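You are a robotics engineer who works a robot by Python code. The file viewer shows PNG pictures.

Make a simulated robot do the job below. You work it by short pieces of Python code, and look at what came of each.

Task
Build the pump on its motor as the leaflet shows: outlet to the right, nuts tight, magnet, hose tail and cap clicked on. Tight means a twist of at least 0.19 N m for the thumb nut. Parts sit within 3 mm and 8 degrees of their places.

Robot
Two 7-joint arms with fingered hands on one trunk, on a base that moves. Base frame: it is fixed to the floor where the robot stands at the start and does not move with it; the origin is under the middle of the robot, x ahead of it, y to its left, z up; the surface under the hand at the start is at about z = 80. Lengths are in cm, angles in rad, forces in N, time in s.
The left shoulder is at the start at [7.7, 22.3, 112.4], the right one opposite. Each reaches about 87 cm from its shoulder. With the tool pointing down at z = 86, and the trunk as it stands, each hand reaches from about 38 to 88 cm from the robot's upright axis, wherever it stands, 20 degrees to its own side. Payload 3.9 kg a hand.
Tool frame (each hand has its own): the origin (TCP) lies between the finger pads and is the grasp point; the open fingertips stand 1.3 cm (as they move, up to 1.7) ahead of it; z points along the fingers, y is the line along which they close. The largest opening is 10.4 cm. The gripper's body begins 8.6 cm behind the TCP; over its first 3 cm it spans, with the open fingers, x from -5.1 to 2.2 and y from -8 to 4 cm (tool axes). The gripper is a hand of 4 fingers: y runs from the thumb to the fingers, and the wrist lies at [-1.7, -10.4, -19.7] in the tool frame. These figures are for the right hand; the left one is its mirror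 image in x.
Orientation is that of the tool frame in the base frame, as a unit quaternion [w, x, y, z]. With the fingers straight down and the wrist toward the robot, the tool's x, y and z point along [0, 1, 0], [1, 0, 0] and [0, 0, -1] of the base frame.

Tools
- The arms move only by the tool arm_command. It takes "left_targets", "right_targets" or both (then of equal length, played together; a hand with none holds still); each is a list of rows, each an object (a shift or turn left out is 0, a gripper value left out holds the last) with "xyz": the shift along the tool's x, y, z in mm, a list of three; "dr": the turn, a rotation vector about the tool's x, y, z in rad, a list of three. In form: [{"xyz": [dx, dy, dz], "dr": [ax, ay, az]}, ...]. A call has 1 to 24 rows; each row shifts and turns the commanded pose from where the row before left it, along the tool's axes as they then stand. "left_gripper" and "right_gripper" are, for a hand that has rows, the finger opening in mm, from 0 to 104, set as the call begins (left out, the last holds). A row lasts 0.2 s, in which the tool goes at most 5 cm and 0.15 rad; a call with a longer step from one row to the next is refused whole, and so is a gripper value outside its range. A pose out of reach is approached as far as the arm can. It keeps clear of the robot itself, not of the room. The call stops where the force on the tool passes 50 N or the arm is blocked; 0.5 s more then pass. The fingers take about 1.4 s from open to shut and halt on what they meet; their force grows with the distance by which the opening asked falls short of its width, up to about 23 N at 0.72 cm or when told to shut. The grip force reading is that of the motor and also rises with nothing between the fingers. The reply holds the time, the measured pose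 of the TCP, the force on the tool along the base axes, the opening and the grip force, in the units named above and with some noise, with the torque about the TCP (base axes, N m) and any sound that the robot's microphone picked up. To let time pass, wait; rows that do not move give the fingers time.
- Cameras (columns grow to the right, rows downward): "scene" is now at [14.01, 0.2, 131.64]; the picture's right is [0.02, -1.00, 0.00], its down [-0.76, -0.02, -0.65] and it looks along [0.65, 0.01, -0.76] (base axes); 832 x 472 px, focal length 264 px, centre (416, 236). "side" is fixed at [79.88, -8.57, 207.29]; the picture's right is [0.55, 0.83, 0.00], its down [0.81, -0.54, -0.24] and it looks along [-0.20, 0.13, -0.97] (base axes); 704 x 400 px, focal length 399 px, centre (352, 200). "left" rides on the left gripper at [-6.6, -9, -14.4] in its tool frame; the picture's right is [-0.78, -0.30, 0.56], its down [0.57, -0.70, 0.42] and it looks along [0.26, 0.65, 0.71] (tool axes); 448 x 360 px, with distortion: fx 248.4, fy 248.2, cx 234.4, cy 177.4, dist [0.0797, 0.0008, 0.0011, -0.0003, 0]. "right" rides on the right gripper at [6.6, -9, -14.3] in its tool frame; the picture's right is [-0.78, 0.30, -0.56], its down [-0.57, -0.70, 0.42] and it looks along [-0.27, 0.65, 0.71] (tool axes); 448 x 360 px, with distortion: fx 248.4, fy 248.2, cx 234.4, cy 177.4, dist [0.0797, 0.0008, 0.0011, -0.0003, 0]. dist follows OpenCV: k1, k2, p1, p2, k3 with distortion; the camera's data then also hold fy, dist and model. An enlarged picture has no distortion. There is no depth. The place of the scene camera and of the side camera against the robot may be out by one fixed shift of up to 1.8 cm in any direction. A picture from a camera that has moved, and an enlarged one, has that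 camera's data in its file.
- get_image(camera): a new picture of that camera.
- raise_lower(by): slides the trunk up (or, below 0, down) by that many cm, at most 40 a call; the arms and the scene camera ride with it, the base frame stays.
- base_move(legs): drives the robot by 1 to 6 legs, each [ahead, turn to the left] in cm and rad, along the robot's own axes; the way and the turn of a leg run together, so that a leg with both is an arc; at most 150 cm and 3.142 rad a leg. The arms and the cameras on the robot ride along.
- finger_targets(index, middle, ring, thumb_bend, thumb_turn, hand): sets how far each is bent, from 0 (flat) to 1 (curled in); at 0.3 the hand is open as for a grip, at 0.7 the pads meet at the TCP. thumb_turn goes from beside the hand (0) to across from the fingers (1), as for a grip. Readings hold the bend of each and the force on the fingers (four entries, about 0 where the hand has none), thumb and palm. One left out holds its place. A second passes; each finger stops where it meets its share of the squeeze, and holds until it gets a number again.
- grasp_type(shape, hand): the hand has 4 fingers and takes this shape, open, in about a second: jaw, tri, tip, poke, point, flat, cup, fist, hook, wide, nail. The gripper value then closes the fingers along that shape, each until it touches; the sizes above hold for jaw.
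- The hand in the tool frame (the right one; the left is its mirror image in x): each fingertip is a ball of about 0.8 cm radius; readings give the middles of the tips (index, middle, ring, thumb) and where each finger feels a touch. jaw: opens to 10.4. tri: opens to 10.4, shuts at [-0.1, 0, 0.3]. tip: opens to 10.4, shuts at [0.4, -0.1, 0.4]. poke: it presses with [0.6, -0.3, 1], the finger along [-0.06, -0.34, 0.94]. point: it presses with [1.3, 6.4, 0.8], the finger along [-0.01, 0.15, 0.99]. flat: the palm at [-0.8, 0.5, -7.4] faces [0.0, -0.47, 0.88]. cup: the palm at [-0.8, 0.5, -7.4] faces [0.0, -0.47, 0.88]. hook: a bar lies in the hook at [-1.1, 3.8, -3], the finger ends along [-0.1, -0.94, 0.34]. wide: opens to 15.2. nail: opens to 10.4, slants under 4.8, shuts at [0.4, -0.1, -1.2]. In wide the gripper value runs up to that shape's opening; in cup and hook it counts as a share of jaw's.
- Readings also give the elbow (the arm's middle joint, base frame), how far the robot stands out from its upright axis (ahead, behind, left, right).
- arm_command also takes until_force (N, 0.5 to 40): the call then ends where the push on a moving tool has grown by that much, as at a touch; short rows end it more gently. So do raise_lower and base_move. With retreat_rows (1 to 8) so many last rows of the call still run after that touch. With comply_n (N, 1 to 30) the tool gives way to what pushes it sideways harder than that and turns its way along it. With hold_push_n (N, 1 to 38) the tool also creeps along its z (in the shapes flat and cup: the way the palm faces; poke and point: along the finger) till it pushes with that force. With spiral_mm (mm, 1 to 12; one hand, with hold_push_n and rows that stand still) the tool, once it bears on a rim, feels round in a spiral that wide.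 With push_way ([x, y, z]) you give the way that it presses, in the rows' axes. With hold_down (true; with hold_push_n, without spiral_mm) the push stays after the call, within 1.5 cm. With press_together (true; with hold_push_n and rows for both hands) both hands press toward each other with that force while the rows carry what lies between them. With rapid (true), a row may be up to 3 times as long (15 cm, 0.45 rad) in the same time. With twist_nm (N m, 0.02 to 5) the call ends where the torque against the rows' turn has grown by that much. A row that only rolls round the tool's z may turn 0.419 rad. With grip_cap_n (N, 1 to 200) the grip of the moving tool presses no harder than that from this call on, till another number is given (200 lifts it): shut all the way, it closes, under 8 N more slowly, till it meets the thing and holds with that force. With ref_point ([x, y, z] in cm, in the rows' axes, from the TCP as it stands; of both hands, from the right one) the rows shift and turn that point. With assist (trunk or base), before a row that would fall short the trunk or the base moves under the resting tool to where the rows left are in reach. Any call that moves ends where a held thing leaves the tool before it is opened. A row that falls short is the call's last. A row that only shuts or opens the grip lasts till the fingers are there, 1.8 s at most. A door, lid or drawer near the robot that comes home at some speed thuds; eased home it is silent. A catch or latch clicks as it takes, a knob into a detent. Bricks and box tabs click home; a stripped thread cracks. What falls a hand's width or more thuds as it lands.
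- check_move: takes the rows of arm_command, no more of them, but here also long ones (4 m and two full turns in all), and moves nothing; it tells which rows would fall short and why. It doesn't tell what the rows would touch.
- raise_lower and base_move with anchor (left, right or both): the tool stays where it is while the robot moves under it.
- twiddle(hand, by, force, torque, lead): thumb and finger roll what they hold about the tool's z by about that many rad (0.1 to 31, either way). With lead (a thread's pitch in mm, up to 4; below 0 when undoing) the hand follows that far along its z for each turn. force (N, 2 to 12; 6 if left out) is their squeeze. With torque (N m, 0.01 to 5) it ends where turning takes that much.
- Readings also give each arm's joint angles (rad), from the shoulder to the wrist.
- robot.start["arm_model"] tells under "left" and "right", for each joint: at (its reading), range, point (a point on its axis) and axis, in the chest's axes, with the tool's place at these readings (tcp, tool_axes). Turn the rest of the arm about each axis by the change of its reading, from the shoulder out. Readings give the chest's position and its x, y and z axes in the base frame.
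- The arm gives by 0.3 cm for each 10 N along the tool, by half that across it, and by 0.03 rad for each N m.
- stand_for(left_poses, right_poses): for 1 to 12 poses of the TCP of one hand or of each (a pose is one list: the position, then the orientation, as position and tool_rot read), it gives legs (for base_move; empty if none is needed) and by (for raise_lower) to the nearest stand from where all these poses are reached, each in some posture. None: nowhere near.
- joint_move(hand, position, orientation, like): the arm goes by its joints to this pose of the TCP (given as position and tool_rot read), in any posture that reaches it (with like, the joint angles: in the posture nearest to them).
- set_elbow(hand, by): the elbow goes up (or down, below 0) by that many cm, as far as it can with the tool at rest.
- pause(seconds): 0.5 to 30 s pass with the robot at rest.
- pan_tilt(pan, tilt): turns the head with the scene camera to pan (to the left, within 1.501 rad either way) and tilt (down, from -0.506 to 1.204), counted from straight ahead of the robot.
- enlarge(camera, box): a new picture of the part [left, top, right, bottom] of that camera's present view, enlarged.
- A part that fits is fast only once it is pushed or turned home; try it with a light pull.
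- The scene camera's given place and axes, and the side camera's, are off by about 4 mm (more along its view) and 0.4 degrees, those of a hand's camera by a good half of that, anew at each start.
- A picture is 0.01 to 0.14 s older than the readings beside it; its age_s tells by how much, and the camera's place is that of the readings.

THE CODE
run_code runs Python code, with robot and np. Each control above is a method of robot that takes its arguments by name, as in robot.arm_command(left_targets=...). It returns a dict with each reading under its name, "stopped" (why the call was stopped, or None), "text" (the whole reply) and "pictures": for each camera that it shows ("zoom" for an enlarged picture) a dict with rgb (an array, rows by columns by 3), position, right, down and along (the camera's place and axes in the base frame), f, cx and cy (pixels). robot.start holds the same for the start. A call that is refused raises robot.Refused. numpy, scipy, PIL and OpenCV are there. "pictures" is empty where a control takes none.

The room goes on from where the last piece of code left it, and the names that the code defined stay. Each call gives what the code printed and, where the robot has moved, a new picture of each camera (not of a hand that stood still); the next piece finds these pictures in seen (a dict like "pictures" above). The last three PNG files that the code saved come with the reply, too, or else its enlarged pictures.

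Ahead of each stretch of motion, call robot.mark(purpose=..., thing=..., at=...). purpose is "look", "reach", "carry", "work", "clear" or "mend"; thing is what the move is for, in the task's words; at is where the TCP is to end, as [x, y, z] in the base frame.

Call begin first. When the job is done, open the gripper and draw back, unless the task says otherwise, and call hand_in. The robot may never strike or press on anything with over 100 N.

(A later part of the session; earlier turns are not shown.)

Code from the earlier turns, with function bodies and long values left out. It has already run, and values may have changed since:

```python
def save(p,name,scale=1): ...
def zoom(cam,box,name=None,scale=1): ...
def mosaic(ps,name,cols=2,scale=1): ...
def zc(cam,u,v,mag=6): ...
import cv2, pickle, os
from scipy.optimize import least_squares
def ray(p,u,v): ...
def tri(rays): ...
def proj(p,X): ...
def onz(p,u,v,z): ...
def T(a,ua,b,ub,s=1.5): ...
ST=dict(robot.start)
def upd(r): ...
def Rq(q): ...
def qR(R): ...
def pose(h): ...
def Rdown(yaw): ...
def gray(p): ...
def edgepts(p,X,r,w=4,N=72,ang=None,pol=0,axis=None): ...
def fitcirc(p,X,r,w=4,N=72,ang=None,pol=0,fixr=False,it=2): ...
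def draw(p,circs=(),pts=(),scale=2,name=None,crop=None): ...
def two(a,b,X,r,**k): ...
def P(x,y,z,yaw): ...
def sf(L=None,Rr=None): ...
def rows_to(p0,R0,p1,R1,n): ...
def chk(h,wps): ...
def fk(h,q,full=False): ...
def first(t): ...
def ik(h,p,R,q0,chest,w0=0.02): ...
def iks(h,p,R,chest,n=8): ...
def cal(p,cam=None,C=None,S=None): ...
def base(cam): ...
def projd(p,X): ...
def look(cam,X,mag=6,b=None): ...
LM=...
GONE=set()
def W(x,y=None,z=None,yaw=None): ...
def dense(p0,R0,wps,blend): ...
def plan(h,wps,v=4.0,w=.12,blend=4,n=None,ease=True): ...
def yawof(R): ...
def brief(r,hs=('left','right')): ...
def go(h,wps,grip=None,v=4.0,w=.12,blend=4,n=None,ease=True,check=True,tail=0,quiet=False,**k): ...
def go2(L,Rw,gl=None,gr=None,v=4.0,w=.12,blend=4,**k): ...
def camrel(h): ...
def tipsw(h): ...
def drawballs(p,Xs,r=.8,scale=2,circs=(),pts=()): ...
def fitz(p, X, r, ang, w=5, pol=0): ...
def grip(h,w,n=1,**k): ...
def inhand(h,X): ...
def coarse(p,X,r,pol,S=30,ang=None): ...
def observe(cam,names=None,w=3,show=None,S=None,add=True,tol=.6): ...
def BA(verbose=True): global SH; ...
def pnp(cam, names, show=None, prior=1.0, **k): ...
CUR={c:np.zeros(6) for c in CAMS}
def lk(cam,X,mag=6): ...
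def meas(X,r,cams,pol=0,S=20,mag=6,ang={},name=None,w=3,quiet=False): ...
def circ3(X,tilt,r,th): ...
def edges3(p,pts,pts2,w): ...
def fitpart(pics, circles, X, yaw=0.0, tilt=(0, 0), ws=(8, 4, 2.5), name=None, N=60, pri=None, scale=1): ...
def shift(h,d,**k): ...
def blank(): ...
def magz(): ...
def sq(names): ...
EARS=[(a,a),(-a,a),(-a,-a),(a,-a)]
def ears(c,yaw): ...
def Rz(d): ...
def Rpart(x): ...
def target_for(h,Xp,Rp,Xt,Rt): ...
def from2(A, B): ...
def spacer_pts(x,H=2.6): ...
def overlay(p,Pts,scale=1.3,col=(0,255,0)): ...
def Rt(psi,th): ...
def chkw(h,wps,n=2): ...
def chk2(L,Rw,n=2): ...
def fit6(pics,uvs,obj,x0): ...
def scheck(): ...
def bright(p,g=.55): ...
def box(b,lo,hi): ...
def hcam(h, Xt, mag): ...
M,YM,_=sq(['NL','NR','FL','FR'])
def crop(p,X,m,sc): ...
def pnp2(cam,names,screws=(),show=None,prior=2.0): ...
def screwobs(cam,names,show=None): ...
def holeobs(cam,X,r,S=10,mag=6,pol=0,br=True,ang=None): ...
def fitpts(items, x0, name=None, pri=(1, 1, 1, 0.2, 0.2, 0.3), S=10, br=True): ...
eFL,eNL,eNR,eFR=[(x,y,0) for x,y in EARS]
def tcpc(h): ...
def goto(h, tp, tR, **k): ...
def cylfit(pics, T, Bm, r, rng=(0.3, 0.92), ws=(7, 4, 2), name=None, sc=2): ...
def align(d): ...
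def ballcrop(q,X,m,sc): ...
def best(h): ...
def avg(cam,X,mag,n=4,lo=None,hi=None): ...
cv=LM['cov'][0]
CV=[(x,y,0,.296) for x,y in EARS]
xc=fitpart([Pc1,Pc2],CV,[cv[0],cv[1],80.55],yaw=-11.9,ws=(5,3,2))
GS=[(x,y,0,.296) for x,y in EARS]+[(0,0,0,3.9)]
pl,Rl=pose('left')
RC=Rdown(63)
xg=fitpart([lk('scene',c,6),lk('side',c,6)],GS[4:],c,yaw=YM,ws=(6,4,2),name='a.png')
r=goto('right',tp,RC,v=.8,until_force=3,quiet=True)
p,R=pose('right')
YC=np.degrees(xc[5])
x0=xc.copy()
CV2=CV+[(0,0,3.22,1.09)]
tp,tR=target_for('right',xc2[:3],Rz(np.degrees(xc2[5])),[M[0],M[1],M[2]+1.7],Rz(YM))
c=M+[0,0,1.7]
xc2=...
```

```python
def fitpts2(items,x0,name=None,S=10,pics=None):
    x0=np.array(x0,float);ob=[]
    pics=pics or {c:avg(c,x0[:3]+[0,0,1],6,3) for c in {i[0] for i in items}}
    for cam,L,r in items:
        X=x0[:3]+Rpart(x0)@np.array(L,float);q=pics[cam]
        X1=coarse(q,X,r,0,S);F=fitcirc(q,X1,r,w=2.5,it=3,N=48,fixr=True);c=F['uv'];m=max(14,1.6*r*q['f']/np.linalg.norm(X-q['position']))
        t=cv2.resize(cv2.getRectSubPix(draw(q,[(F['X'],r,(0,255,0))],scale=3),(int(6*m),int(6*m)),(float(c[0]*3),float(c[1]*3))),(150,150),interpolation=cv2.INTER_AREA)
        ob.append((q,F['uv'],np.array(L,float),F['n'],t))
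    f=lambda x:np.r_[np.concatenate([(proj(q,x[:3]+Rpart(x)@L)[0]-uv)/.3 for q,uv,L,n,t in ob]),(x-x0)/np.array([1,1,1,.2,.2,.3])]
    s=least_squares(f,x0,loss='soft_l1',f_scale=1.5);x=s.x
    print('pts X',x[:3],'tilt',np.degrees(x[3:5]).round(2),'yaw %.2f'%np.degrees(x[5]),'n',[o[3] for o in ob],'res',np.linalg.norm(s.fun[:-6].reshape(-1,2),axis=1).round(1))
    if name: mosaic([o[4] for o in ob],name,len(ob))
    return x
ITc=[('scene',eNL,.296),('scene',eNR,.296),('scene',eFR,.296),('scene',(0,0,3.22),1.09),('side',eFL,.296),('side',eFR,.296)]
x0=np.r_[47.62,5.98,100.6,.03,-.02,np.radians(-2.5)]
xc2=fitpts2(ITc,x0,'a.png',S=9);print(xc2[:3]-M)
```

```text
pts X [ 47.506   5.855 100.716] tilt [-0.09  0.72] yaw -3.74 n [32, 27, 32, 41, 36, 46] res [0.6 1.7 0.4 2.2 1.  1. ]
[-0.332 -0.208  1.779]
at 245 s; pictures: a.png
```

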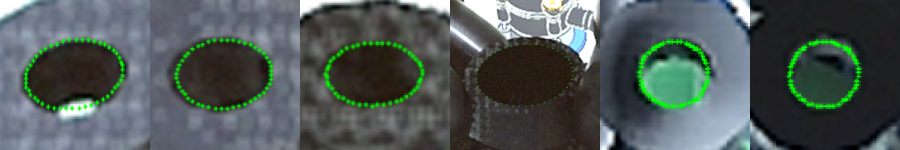

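```python
x_=xc2.copy();x_[3:5]*=.5
tp,tR=target_for('right',x_[:3],Rpart(x_),[M[0],M[1],M[2]+.95],Rz(YM))
go('right',[W(tp,tR)],v=.4,w=.01,quiet=True)
xc2=fitpts2(ITc,np.r_[M[0],M[1],M[2]+.95,0,0,np.radians(YM)],'a.png',S=7);e=xc2[:3]-M;print(e)
```

```text
pts X [47.945  6.005 99.914] tilt [-0.22  0.65] yaw -3.86 n [33, 32, 32, 35, 24, 27] res [0.3 2.9 0.3 1.4 2.1 3.1]
[ 0.108 -0.058  0.977]
at 246 s; pictures: scene, right, side, a.png
```

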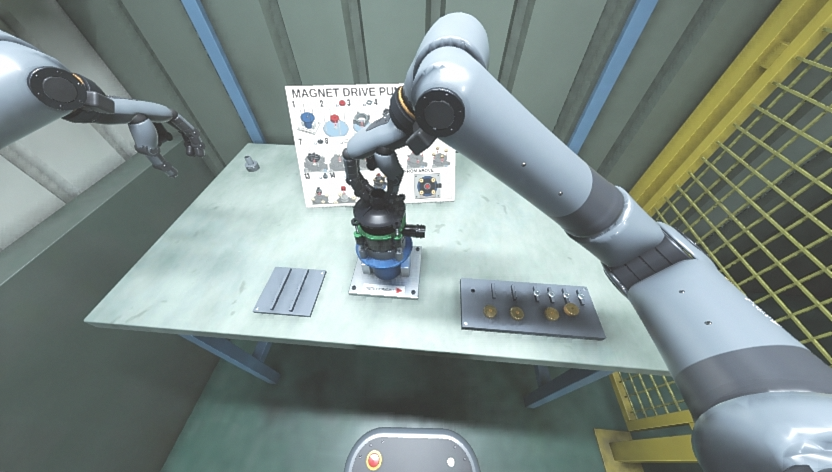

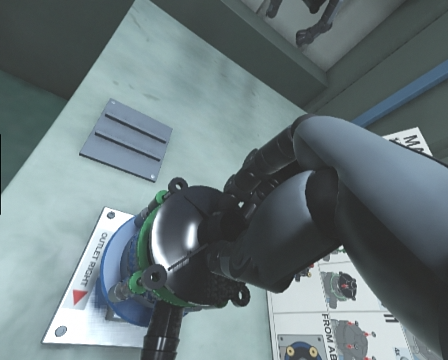

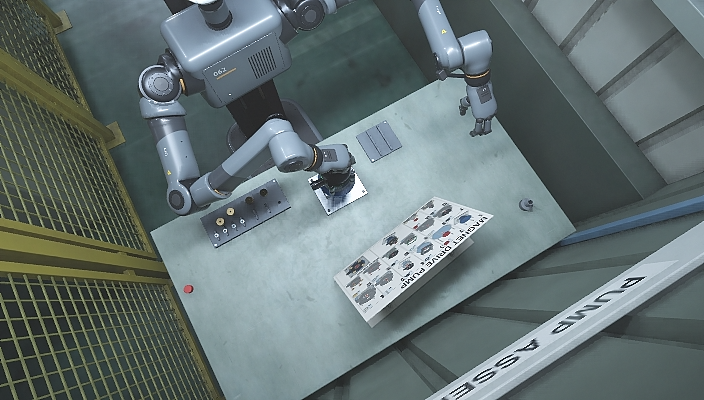

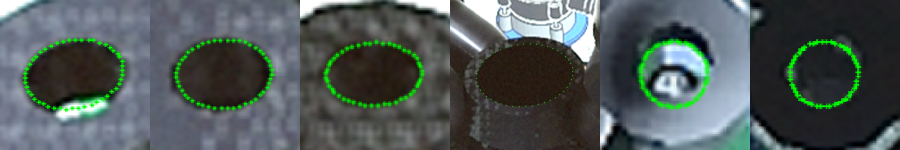

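```python
p,R=pose('right');d=np.array([-.08,.05,0])
r=go('right',[W(p+d+[0,0,-.15],R),W(p+d+[0,0,-2.7],R)],v=.15,blend=.03,ease=False,until_force=4)
dz=pose('right')[0]-p;print(dz)
c=xc2[:3]+dz
mosaic([crop(avg('scene',c,6,2),c,200,1.3),avg('right',c,2,2)['rgb']],'a.png',2)
```

```text
t 250.8 stopped stopped in row 19 (right hand): the force on the tool changed by as much as was asked; the commanded pose now lies on the row's line, as far along as the tool got ["right joints allow a turn about the tool's z of: [2.967, -3.142]", "stopped in row 19 (right hand): the force on the tool changed by as much as was asked; the commanded pose now lies on the row's line, as far along as the tool got"] chest [-0.32, 0.01, 112.6]
right [ 47.53   6.49 100.6 ] yaw 71.70 z-ax [0. 0.] F [-10.1, 1.7, 13.4] M [0.59, 0.46, 0.2] w 1.81 gf 13.1 [0.0, 0.0, 0.0, 0.1, 0.1, 0.1]
   tips [[0.78, 1.09, 0.33], [-1.13, 1.45, 0.32], [-3.01, -0.34, -6.5], [-0.02, -1.89, 0.12]] bend [0.69, 0.65, 1.0, 0.61, 1.0] q [0.99, 0.57, -0.67, 2.08, 1.22, -1.49, 0.17] []
[-0.5   0.2  -2.16]
at 251 s; pictures: scene, right, side, a.png
```

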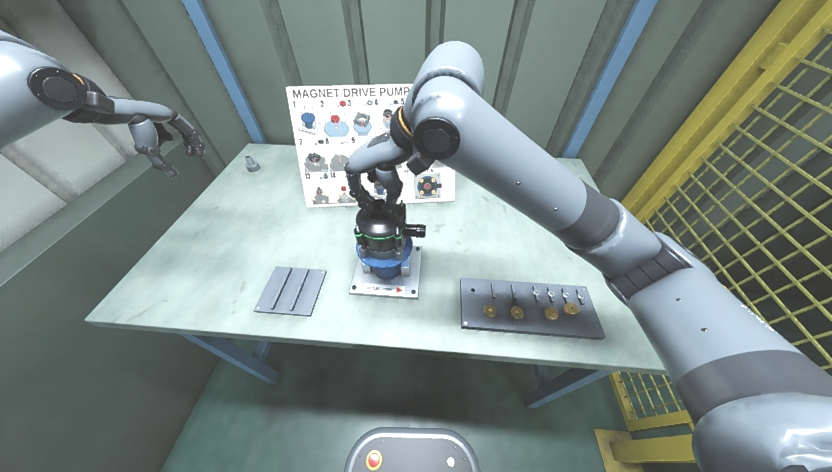

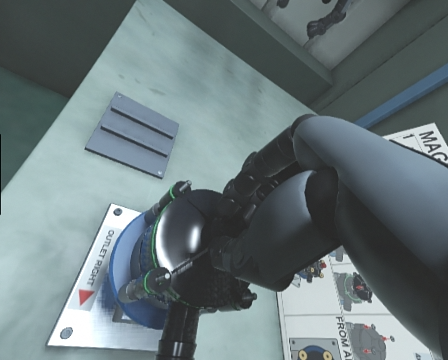

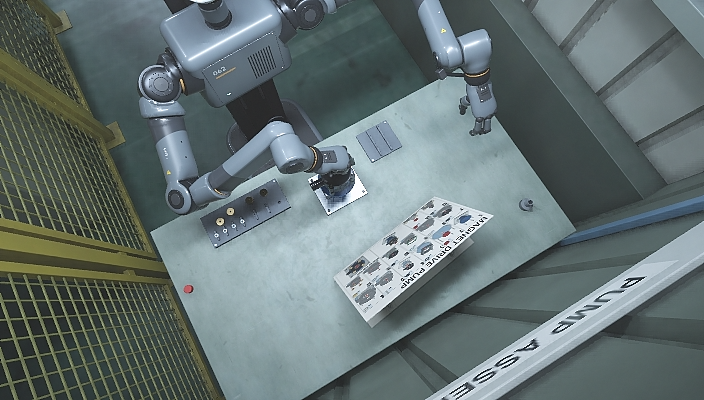

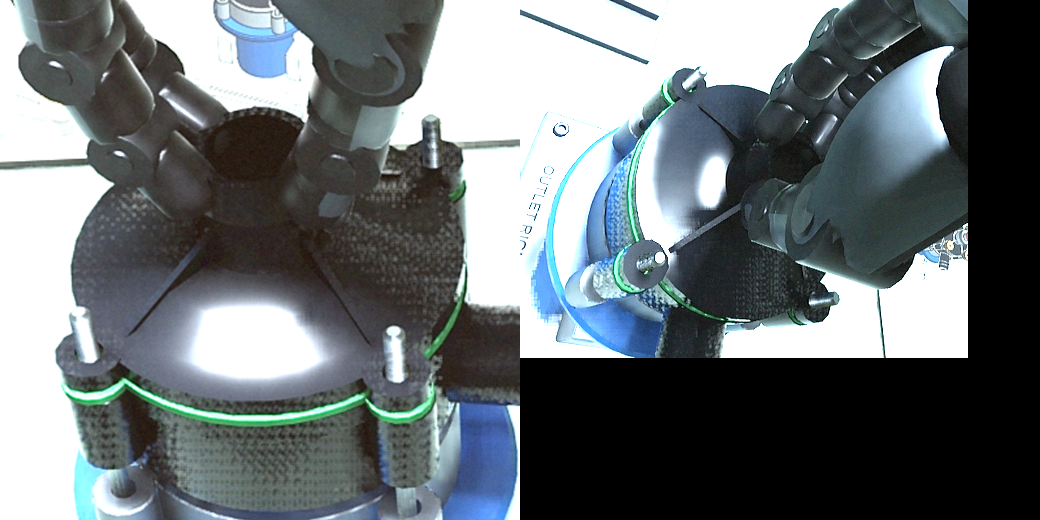

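```python
robot.mark(purpose='clear',thing='cover',at=(pose('right')[0]+[0,0,5]).tolist())
grip('right',48)
c=np.array([M[0],M[1],97.6])
mosaic([crop(avg('scene',c,6,2),c,200,1.3),avg('right',c,2,2)['rgb']],'a.png',2)
```

```text
t 253.0 stopped None ["right joints allow a turn about the tool's z of: [2.967, -3.142]"] chest [-0.03, 0.1, 112.6]
right [ 47.68   6.43 100.45] yaw 71.58 z-ax [ 0.002 -0.   ] F [-0.7, 0.3, 0.0] M [-0.01, 0.01, 0.02] w 4.72 gf 0.1 [0.0, 0.0, 0.0, 0.1, 0.0, 0.1]
   tips [[0.98, 3.09, 0.43], [-1.15, 3.14, 0.43], [-2.97, -0.75, -5.39], [-0.03, -3.31, 0.27]] bend [0.52, 0.52, 0.95, 0.52, 1.0] q [0.99, 0.57, -0.67, 2.08, 1.22, -1.49, 0.17] [('right_mean force', [-2.32, 0.32, 2.82])]
at 253 s; pictures: scene, right, side, a.png
```

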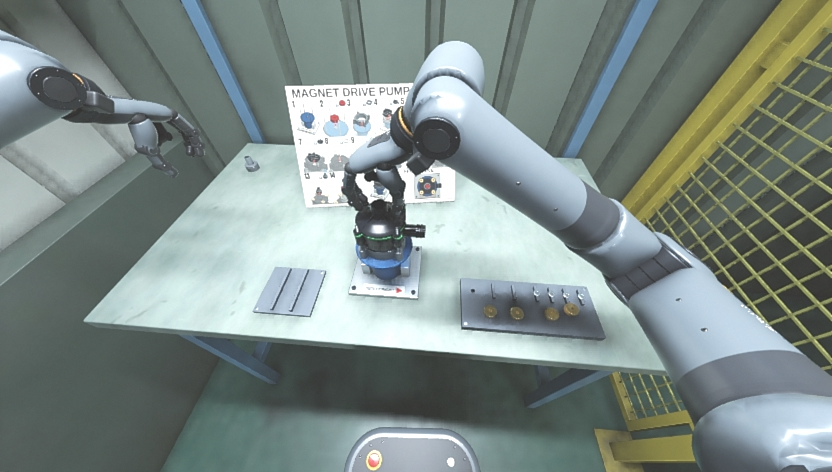

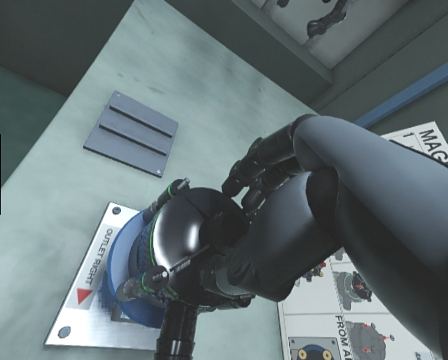

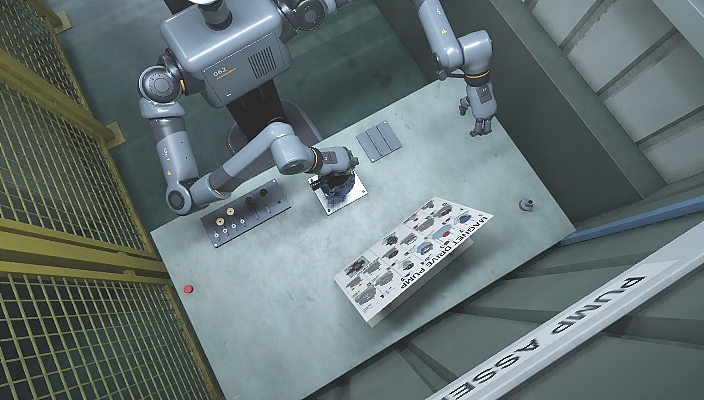

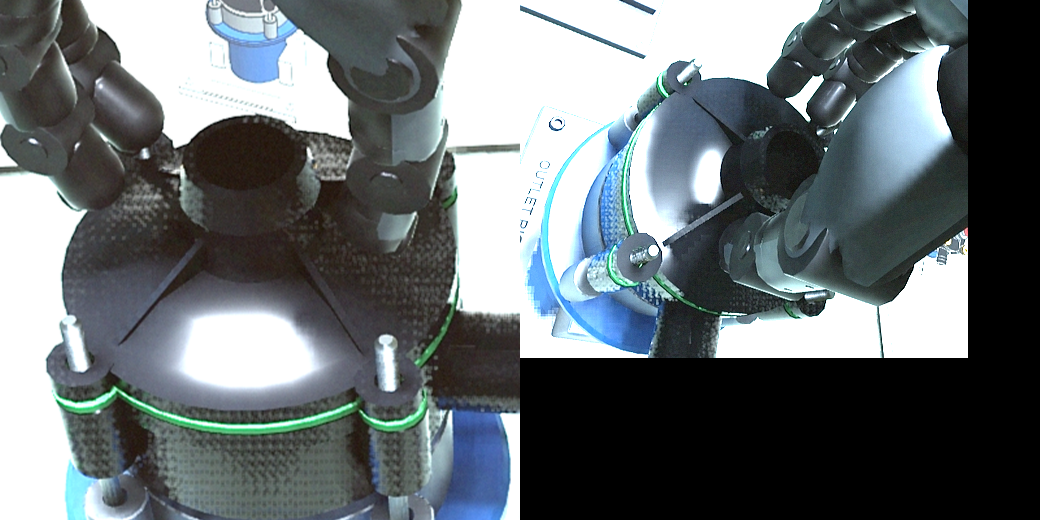

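```python
p,R=pose('right');YS=102;RS=Rdown(YS);PS=np.array([.40,-.1,.34])
s1=LM['s1'][0];tp=s1+[0,0,-.1]-RS@PS
robot.mark(purpose='reach',thing='steel washer',at=tp.tolist())
go('right',[W(p+[0,0,5],R),W(tp[0]+2,tp[1]+6,103,92),W(tp+[0,0,9],RS)],blend=[2,7],v=3.5,quiet=True)
upd(robot.grasp_type(shape='tip',hand='right'))
go('right',[W(tp+[0,0,2.2],RS)],grip=19.5,v=1.3,tail=1)
c=np.array([M[0],M[1],97.63])
Q1,Q2=avg('scene',c+[0,0,1],6,3),avg('side',c+[0,0,1],6,3)
xC=fitpart([Q1,Q2],[(0,0,3.22,1.09),(0,0,0,4.55)]+[(x,y,0,.75) for x,y in EARS],c,yaw=YM,ws=(5,3,2),name='a.png',scale=1.4);print(xC[:3]-M)
SP=meas(c+[0,0,3.22],1.09,['side','scene'],S=5);LM['spig']=[SP,1.09,0]
print(observe('side',['n1','n2','n3','n4','s1','s2','s3','s4','NL','NR','FL','FR'],add=False))
print(observe('scene',['n1','n2','n3','n4','s1','s2','s3','s4','NL','NR','FL','FR'],add=False))
```

```text
t 259.3 stopped None ["right joints allow a turn about the tool's z of: [1.222, -2.443]"] chest [-0.04, 0.09, 112.56]
right [ 41.42 -25.48  84.85] yaw 102.29 z-ax [0.004 0.   ] F [0.2, -0.2, -0.1] M [0.0, -0.02, 0.0] w 1.76 gf 0.1 [0.0, 0.0, 0.1, 0.0, 0.0, 0.0]
   tips [[0.86, 1.61, 0.39], [-1.11, -0.27, -4.55], [-2.97, -0.75, -5.39], [-0.01, -1.91, 0.23]] bend [0.63, 0.93, 0.95, 0.63, 1.0] q [0.11, 1.01, -0.04, 2.13, 1.73, -1.65, -1.1] []
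fit X [47.91   6.068 97.543] tilt deg [-0.12  0.11] yaw -3.64 inl 547/763 sd [0.01 0.   0.01 0.09 0.1  0.06]
[ 0.073  0.005 -1.394]
   side [ 47.93    6.074 100.85 ] r 1.095 rms 0.13 n 57
   scene [ 47.846   6.053 100.85 ] r 1.090 rms 0.08 n 72
  -> [ 47.912   6.075 100.79 ] gap [0.008 0.008]
[('n1', (-0.0, -0.0)), ('n2', (-0.0, -0.01)), ('NL', (-0.0, 0.0)), ('NR', (-0.0, 0.0)), ('FL', (-0.0, 0.0)), ('FR', (0.0, -0.0))]
[('n1', (0.01, -0.01)), ('n2', (0.01, -0.01)), ('n3', (0.01, -0.01)), ('n4', (0.01, -0.02)), ('s2', (0.02, -0.02)), ('s3', (0.02, -0.03)), ('s4', (0.02, -0.03)), ('NL', (0.01, -0.01)), ('NR', (0.02, -0.01))]
at 259 s; pictures: scene, right, side, a.png
```

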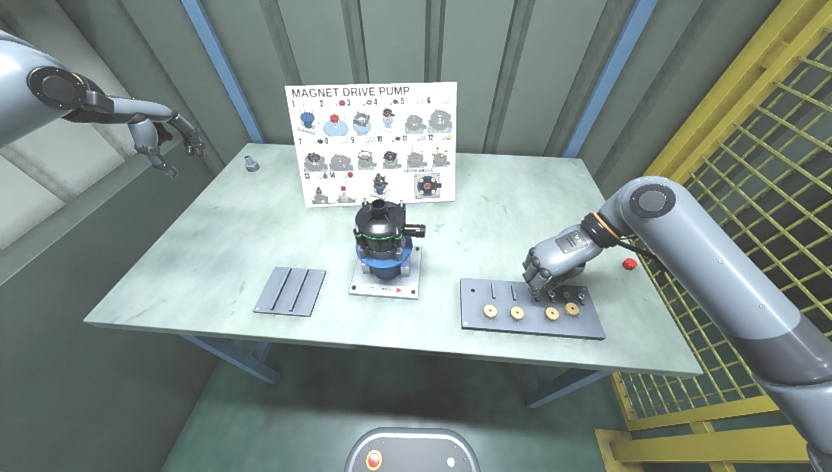

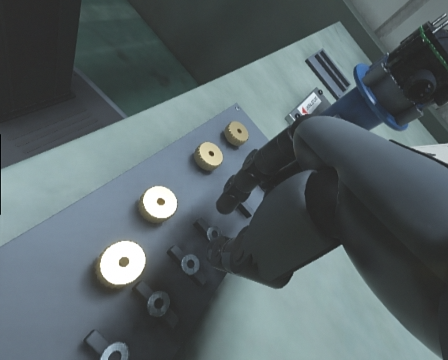

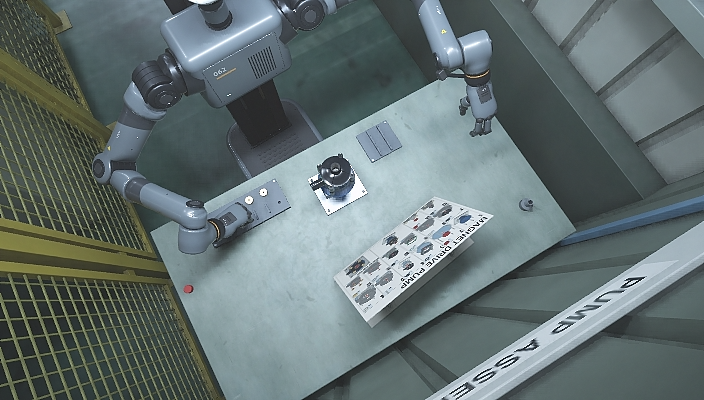

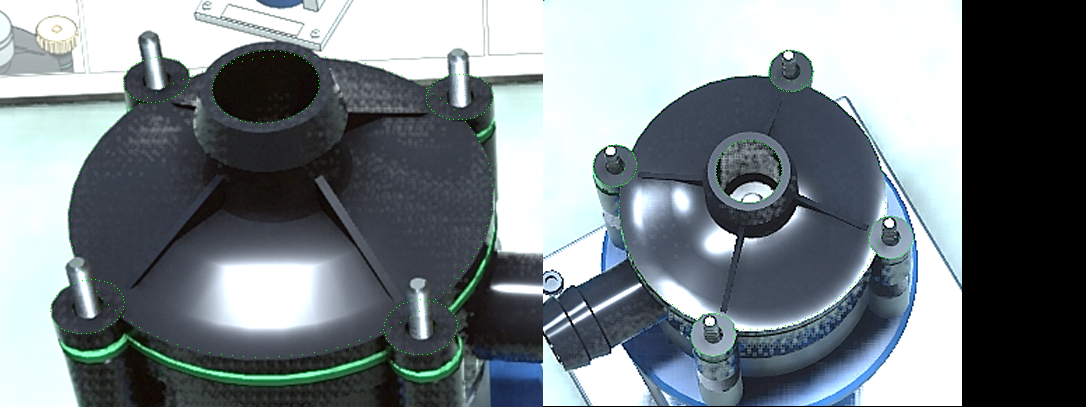

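```python
TRY=['n1','n2','n3','n4','s1','s2','s3','s4']
def where(h,X,names):
    pnp2(h,names);pc,Rc=tcpc(h);a_=Rc.T@(X-pc);b_=inhand(h,X);print('in tool: cam',a_,'read',b_);return a_,b_
def descend_to(h,X,PT,Rw,names,stop=0.,wts=.6,**k):
    a_,b_=where(h,X,names);e=wts*a_+(1-wts)*b_-PT;p,R=pose(h)
    return go(h,[W(p+R@e+[0,0,stop],R)],quiet=True,**k)
sm=s1+[0,0,-.08]
descend_to('right',sm,PS,RS,TRY,stop=.75,v=.5)
a_,b_=where('right',sm,TRY)
q=lk('right',s1,4);print(fitcirc(q,s1,.64,w=3)['r'])
mosaic([drawballs(q,tipsw('right')[[0,3]],scale=1.3),crop(bright(look('scene',s1,6),.8),s1,100,2)],'a.png',2)
```

```text
pnp ['n1', 'n2', 'n3', 'n4', 's1', 's2', 's3'] d [-0.055 -0.212  0.076] [-0.1 -1.6 -0. ] res sig 0.89
in tool: cam [-0.13  -0.082  2.212] read [ 0.103 -0.069  2.198]
pnp ['n1', 'n2', 'n3', 'n4', 's1', 's2', 's3'] d [-0.034 -0.014 -0.056] [-2.3  0.1  1.4] res sig 3.12
in tool: cam [ 0.445 -0.148  1.104] read [ 0.711 -0.12   1.097]
0.6707451005604875
at 261 s; pictures: scene, right, side, a.png
```

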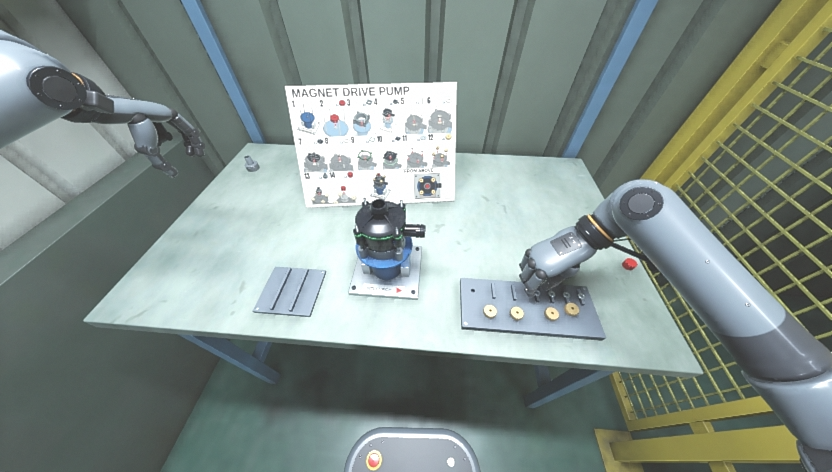

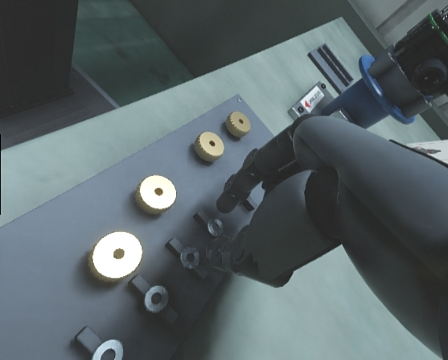

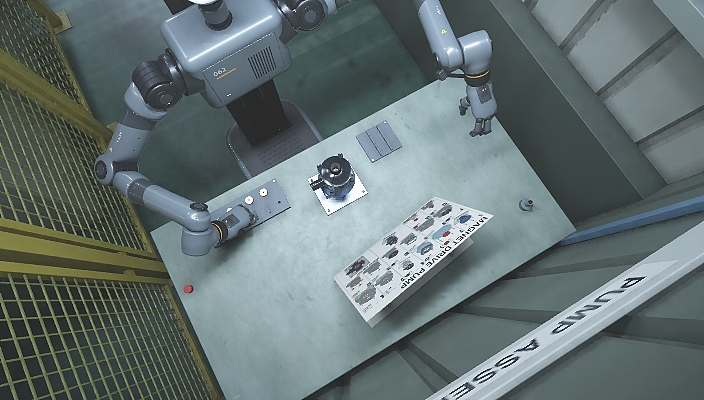

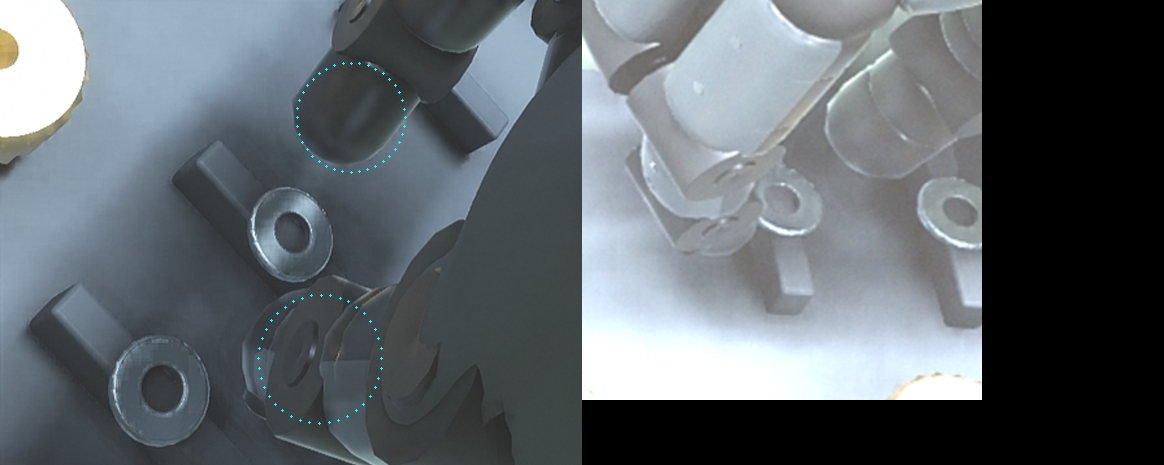

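```python
import inspect
brief(ST,'right') if False else None
print(pose('right'))
print(ST.keys())
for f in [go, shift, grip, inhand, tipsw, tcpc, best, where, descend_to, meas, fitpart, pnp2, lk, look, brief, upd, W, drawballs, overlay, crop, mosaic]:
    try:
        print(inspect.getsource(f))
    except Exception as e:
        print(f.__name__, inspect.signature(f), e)
blank()
```

```text
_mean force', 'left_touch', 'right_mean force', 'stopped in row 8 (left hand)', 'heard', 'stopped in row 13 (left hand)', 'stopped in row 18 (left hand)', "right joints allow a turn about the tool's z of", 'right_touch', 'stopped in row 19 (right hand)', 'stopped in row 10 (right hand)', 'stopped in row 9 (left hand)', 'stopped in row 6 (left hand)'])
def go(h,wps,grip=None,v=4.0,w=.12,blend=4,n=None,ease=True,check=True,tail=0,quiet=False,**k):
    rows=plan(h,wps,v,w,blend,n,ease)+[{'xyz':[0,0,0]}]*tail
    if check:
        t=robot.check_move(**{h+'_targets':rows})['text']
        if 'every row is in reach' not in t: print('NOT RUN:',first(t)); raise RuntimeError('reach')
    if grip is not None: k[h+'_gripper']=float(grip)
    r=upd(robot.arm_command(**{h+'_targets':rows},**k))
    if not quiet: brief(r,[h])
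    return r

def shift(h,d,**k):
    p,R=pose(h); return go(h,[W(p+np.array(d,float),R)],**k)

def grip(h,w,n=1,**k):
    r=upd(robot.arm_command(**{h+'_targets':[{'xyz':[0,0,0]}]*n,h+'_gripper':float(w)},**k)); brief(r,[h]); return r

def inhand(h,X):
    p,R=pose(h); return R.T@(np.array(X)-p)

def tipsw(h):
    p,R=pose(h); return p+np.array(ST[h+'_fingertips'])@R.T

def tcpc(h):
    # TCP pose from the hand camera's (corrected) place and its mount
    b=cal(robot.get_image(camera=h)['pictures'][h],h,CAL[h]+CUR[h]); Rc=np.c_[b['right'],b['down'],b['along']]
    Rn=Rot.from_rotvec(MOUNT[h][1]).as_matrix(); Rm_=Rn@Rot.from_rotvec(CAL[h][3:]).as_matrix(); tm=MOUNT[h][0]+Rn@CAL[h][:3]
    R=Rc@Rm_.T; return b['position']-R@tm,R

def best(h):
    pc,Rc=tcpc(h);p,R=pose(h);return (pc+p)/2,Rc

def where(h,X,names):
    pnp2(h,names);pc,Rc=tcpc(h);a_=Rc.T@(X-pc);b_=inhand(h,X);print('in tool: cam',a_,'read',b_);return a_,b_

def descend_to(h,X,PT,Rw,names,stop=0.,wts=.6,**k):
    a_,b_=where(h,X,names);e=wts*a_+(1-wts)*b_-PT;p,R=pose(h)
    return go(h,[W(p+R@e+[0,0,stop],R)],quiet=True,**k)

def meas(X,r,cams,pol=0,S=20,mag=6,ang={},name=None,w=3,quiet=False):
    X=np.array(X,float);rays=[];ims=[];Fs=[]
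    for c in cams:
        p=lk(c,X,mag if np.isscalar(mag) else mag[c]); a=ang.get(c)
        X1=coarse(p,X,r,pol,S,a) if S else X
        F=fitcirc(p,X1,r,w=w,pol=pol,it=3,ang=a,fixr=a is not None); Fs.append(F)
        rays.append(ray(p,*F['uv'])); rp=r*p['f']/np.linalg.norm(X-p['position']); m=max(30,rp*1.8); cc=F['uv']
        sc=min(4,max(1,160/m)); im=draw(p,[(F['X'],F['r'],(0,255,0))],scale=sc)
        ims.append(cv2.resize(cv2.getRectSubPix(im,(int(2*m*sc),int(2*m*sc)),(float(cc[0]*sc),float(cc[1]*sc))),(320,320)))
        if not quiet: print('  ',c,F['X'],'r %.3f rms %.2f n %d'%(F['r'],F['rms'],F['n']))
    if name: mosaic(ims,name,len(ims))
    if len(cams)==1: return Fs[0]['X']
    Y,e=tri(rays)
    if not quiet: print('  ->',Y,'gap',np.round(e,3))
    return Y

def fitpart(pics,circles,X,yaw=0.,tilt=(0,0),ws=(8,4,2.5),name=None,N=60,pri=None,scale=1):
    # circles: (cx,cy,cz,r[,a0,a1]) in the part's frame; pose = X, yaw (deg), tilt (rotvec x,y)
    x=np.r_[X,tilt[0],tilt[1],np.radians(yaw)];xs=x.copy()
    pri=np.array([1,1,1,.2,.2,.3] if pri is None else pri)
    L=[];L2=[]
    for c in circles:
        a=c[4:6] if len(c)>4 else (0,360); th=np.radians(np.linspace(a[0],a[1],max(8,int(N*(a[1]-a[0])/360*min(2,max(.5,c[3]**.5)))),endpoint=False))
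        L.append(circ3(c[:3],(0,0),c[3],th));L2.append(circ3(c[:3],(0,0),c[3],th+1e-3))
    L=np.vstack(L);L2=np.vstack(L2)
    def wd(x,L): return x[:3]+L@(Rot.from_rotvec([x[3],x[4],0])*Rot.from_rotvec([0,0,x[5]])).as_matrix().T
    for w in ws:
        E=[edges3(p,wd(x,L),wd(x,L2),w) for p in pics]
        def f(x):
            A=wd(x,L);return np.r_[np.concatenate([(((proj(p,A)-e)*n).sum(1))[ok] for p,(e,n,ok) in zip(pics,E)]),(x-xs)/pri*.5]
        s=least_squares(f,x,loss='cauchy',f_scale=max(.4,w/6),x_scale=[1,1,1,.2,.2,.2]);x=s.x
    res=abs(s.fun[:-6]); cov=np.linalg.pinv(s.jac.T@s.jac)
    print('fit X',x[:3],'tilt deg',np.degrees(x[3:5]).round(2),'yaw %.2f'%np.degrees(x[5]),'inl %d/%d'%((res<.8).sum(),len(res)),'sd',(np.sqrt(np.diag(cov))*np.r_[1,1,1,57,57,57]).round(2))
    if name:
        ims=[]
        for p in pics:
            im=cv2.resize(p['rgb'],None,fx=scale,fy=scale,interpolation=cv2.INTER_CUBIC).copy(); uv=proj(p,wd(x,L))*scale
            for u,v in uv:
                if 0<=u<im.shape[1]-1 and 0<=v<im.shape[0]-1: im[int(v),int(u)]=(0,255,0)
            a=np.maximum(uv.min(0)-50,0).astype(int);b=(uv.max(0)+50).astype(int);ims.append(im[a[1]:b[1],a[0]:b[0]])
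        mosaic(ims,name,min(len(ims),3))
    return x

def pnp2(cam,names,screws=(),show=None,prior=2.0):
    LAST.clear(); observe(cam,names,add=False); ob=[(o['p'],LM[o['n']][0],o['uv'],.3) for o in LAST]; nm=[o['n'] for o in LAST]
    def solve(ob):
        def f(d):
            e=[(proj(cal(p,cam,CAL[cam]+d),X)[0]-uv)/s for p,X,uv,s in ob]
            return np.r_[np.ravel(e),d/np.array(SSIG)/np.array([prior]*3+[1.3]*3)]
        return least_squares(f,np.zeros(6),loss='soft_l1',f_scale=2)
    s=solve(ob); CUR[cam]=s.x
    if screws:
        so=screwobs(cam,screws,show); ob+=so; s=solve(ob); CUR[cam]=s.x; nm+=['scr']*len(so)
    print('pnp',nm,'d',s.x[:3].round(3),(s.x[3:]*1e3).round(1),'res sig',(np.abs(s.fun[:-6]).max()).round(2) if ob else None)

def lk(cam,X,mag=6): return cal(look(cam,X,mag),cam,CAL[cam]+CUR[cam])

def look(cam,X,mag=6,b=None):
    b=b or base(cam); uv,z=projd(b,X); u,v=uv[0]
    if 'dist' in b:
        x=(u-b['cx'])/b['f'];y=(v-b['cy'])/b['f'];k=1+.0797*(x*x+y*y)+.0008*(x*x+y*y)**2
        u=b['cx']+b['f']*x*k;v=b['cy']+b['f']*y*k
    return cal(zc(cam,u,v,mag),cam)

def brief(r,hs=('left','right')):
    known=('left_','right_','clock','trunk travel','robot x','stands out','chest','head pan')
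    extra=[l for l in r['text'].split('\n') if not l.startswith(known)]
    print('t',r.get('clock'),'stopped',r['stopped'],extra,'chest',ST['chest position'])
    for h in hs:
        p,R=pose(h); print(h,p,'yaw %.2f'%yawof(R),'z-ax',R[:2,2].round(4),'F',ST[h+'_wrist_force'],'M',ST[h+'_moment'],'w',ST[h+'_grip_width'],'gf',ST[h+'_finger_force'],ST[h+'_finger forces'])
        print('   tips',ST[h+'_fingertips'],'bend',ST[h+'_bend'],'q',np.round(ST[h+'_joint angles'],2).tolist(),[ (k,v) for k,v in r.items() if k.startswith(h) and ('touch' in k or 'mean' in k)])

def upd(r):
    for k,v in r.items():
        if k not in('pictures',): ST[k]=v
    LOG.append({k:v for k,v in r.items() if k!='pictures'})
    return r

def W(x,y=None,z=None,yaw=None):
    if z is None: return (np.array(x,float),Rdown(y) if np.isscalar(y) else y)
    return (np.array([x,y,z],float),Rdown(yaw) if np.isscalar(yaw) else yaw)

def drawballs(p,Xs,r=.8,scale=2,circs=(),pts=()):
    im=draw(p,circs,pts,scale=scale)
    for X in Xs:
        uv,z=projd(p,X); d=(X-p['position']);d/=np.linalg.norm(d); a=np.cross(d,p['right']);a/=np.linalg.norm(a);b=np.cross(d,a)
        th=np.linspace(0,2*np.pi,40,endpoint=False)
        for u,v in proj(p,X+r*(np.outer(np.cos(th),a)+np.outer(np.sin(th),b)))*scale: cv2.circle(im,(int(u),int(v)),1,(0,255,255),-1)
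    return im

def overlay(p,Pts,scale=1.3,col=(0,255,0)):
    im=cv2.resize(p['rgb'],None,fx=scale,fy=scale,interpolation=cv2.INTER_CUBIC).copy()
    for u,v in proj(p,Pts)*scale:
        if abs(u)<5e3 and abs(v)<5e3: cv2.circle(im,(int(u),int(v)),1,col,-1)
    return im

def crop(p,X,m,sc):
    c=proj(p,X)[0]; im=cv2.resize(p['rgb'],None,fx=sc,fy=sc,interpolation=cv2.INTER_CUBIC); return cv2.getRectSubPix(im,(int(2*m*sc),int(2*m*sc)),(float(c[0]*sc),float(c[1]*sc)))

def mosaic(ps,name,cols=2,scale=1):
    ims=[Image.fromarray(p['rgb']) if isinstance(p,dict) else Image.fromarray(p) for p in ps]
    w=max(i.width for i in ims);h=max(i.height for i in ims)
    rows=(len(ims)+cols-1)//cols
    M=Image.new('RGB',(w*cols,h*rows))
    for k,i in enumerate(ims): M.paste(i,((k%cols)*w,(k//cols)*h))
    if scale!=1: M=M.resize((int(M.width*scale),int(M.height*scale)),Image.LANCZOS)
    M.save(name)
at 261 s; pictures: z.png
```

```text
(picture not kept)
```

```python
print(pose('right'));print(ST['right_fingertips'],ST['right_grip_width']);print(GONE,TRY,CUR)
print({k:(np.round(v[0],2),v[1],v[2]) for k,v in LM.items() if k[0] in 'snNF' or k=='tail'})
print(sm)
pnp2('right',TRY)
p=lk('right',LM['s1'][0],3)
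pc,Rc=tcpc('right');print(pc,Rc)
T=np.array(ST['right_fingertips'])
im=drawballs(p,[pc+Rc@T[0],pc+Rc@T[3]],circs=[(LM['s1'][0],LM['s1'][1],(0,255,0))])
b=base('right')
mosaic([im,b['rgb'],base('scene')['rgb']],'a.png',2)
```

```text
(array([ 42.01, -25.3 ,  83.75]), array([[-0.977, -0.213,  0.002],
       [-0.213,  0.977,  0.   ],
       [-0.002, -0.   , -1.   ]]))
[[0.77, 1.7, 0.46], [-1.11, -0.27, -4.55], [-2.97, -0.75, -5.39], [-0.01, -1.91, 0.23]] 1.75
{'sp2', 'bush', 'shaft', 'sp1', 'imp', 'h2', 'c0', 'gNL', 'h0', 'cov', 'sp4', 'c2', 'w1', 'c3', 'mag', 'gNR', 'c1', 'h3', 'sp3', 'w2', 'gFR', 'h1', 'gFL'} ['n1', 'n2', 'n3', 'n4', 's1', 's2', 's3', 's4'] {'scene': array([0., 0., 0., 0., 0., 0.]), 'side': array([0., 0., 0., 0., 0., 0.]), 'left': array([ 0.01 ,  0.038,  0.016, -0.   ,  0.   , -0.   ]), 'right': array([-0.034, -0.014, -0.056, -0.002,  0.   ,  0.001])}
{'shaft': (array([47.85,  6.06, 91.87]), 0.316, 0), 'sp1': (array([51.54, 48.25, 82.65]), 0.296, 1), 'sp2': (array([52.92, 41.46, 82.66]), 0.296, 1), 'sp3': (array([46.14, 40.07, 82.66]), 0.296, 1), 'sp4': (array([44.75, 46.85, 82.65]), 0.296, 1), 's1': (array([ 41.34, -25.57,  82.73]), 0.3, 0), 's2': (array([ 41.15, -28.56,  82.73]), 0.3, 0), 's3': (array([ 40.96, -31.55,  82.73]), 0.3, 0), 's4': (array([ 40.77, -34.54,  82.74]), 0.3, 0), 'n1': (array([ 36.98, -15.12,  83.29]), 0.28, 1), 'n2': (array([ 36.68, -20.27,  83.29]), 0.28, 1), 'n3': (array([ 36.67, -27.05,  83.29]), 0.28, 1), 'n4': (array([ 37.72, -31.32,  83.3 ]), 0.28, 1), 'NL': (array([44.6 ,  9.73, 98.93]), 0.14, 0), 'NR': (array([44.17,  2.83, 98.93]), 0.14, 0), 'FL': (array([51.51,  9.3 , 98.94]), 0.14, 0), 'FR': (array([51.07,  2.39, 98.95]), 0.14, 0), 'tail': (array([86.64, 53.58, 84.43]), 0.72, 0), 'spig': (array([ 47.91,   6.07, 100.79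]), 1.09, 0)}
[ 41.343 -25.569  82.652]
pnp ['n1', 'n2', 'n3', 'n4', 's1', 's2', 's3'] d [-0.033 -0.015 -0.056] [-2.3  0.1  1.4] res sig 3.16
[ 41.746 -25.328  83.756] [[-0.977 -0.211  0.001]
 [-0.211  0.977 -0.002]
 [-0.001 -0.002 -1.   ]]
at 261 s; pictures: a.png
```

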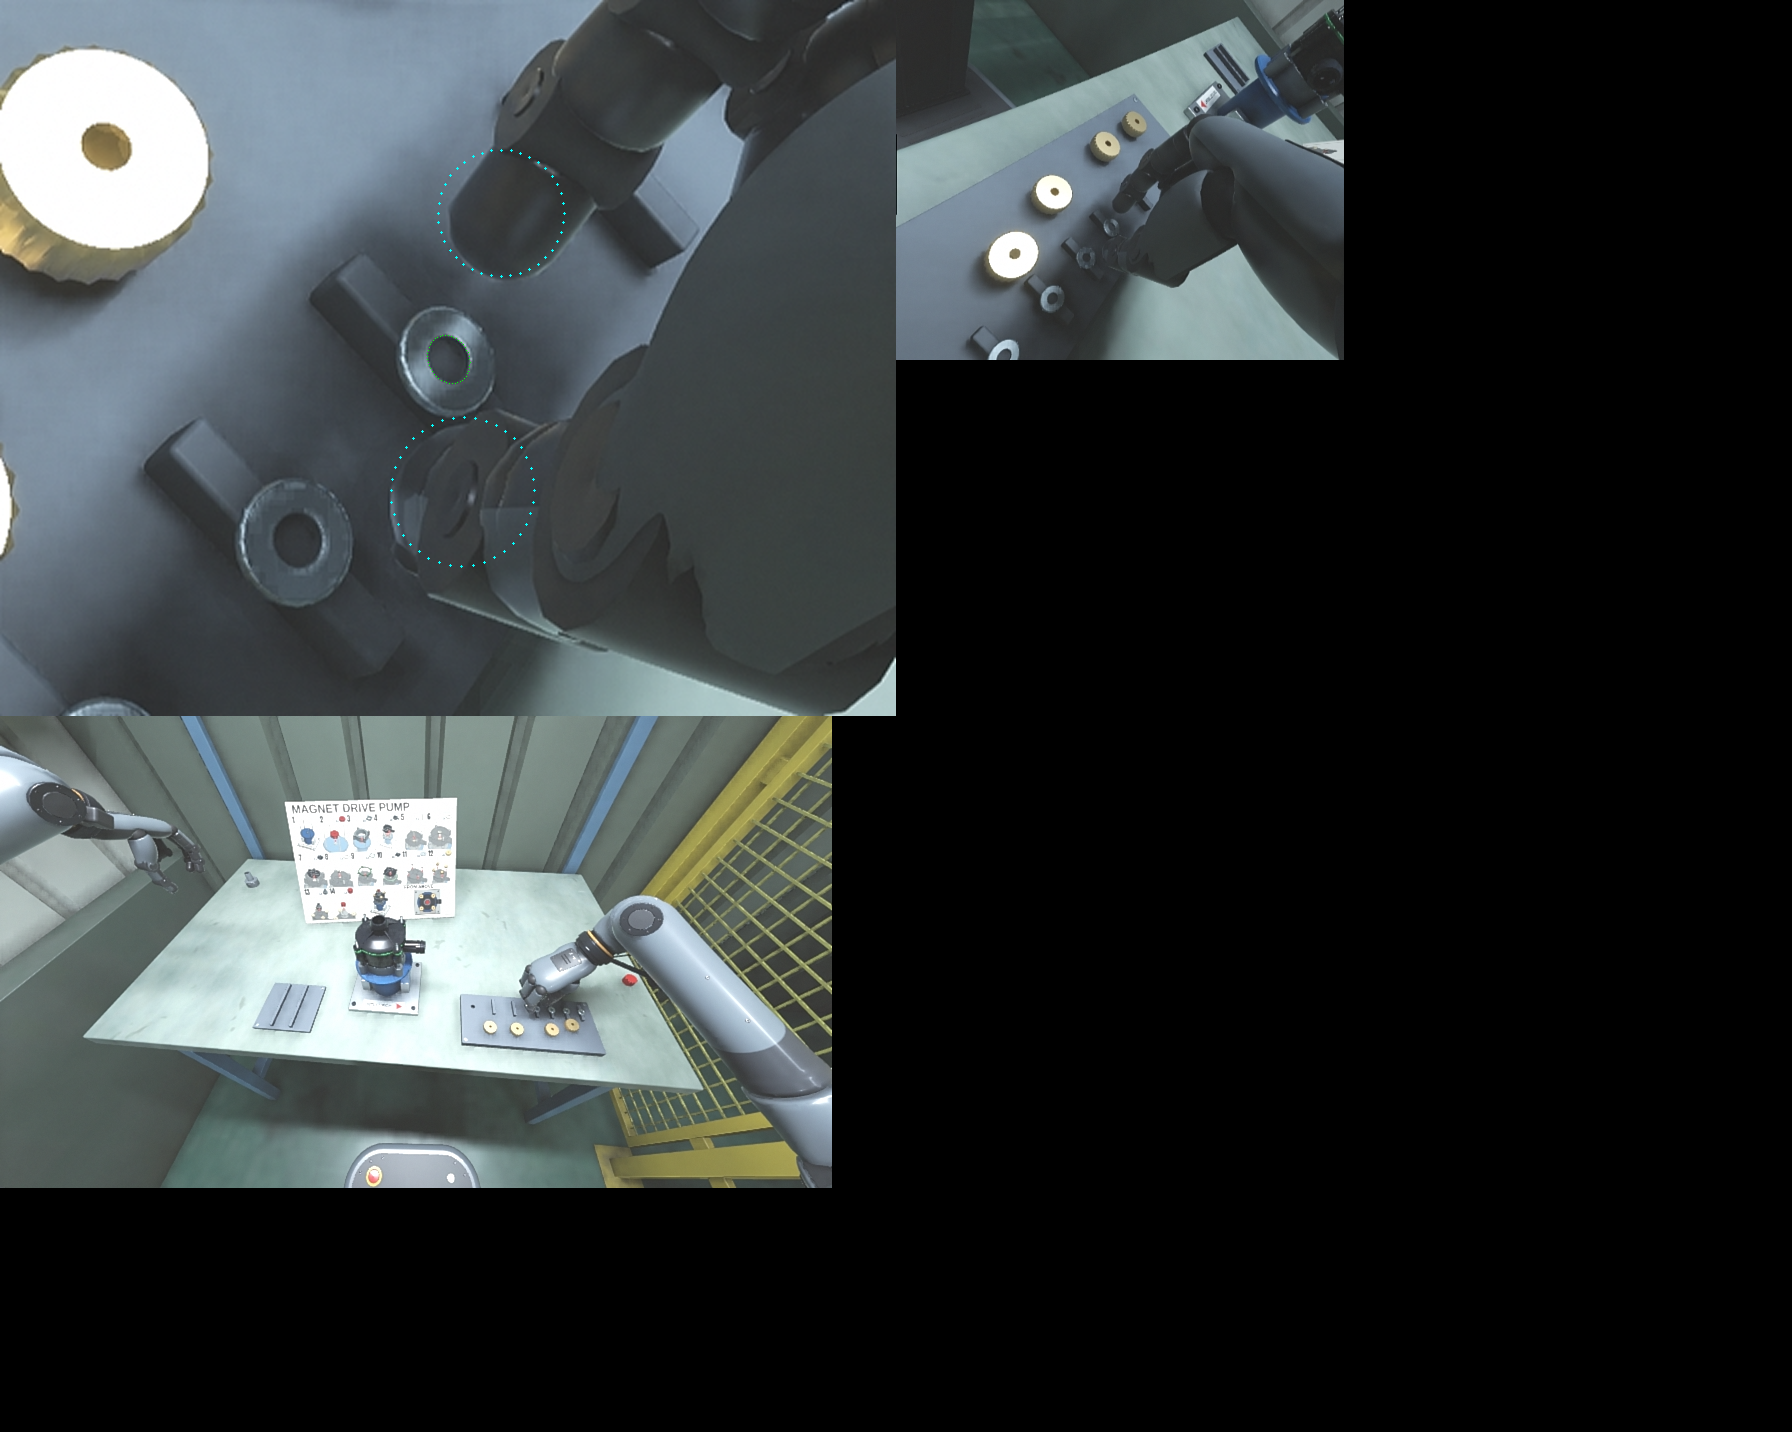

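```python
robot.mark(purpose='reach',thing='steel washer',at=[41.9,-25.35,83.0])
r=descend_to('right',sm,PS,RS,TRY,wts=.75,v=.5,until_force=3)
brief(r,['right'])
a_,b_=where('right',sm,TRY)
p=lk('right',LM['s1'][0],4)
pc,Rc=tcpc('right')
T=np.array(ST['right_fingertips'])
im=drawballs(p,[pc+Rc@T[0],pc+Rc@T[3]],circs=[(LM['s1'][0],LM['s1'][1],(0,255,0))],scale=1.5)
q=lk('scene',sm,6)
im2=drawballs(q,[pc+Rc@T[0],pc+Rc@T[3]],circs=[(LM['s1'][0],LM['s1'][1],(0,255,0))],scale=1.2)
mosaic([im,im2],'a.png',2)
```

```text
pnp ['n1', 'n2', 'n3', 'n4', 's1', 's2', 's3'] d [-0.034 -0.014 -0.056] [-2.3  0.1  1.4] res sig 3.12
in tool: cam [ 0.445 -0.148  1.104] read [ 0.711 -0.12   1.097]
t 261.8 stopped None ["right joints allow a turn about the tool's z of: [3.142, -2.443]"] chest [-0.06, 0.08, 112.56]
right [ 41.93 -25.39  83.05] yaw 102.29 z-ax [0.004 0.   ] F [-0.3, 0.3, -0.1] M [0.0, -0.01, 0.0] w 1.75 gf 0.1 [0.1, 0.0, 0.0, 0.0, 0.1, 0.0]
   tips [[0.77, 1.7, 0.46], [-1.11, -0.27, -4.55], [-2.97, -0.75, -5.39], [-0.01, -1.91, 0.23]] bend [0.63, 0.93, 0.95, 0.64, 1.0] q [0.11, 1.0, -0.09, 2.1, 1.69, -1.63, -1.13] []
pnp ['n1', 'n2', 'n3', 'n4', 's1', 's2'] d [-0.055 -0.265  0.033] [-2.3 -0.9  0.4] res sig 1.29
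in tool: cam [ 0.28  -0.035  0.392] read [ 0.613 -0.049  0.396]
at 262 s; pictures: scene, right, side, a.png
```

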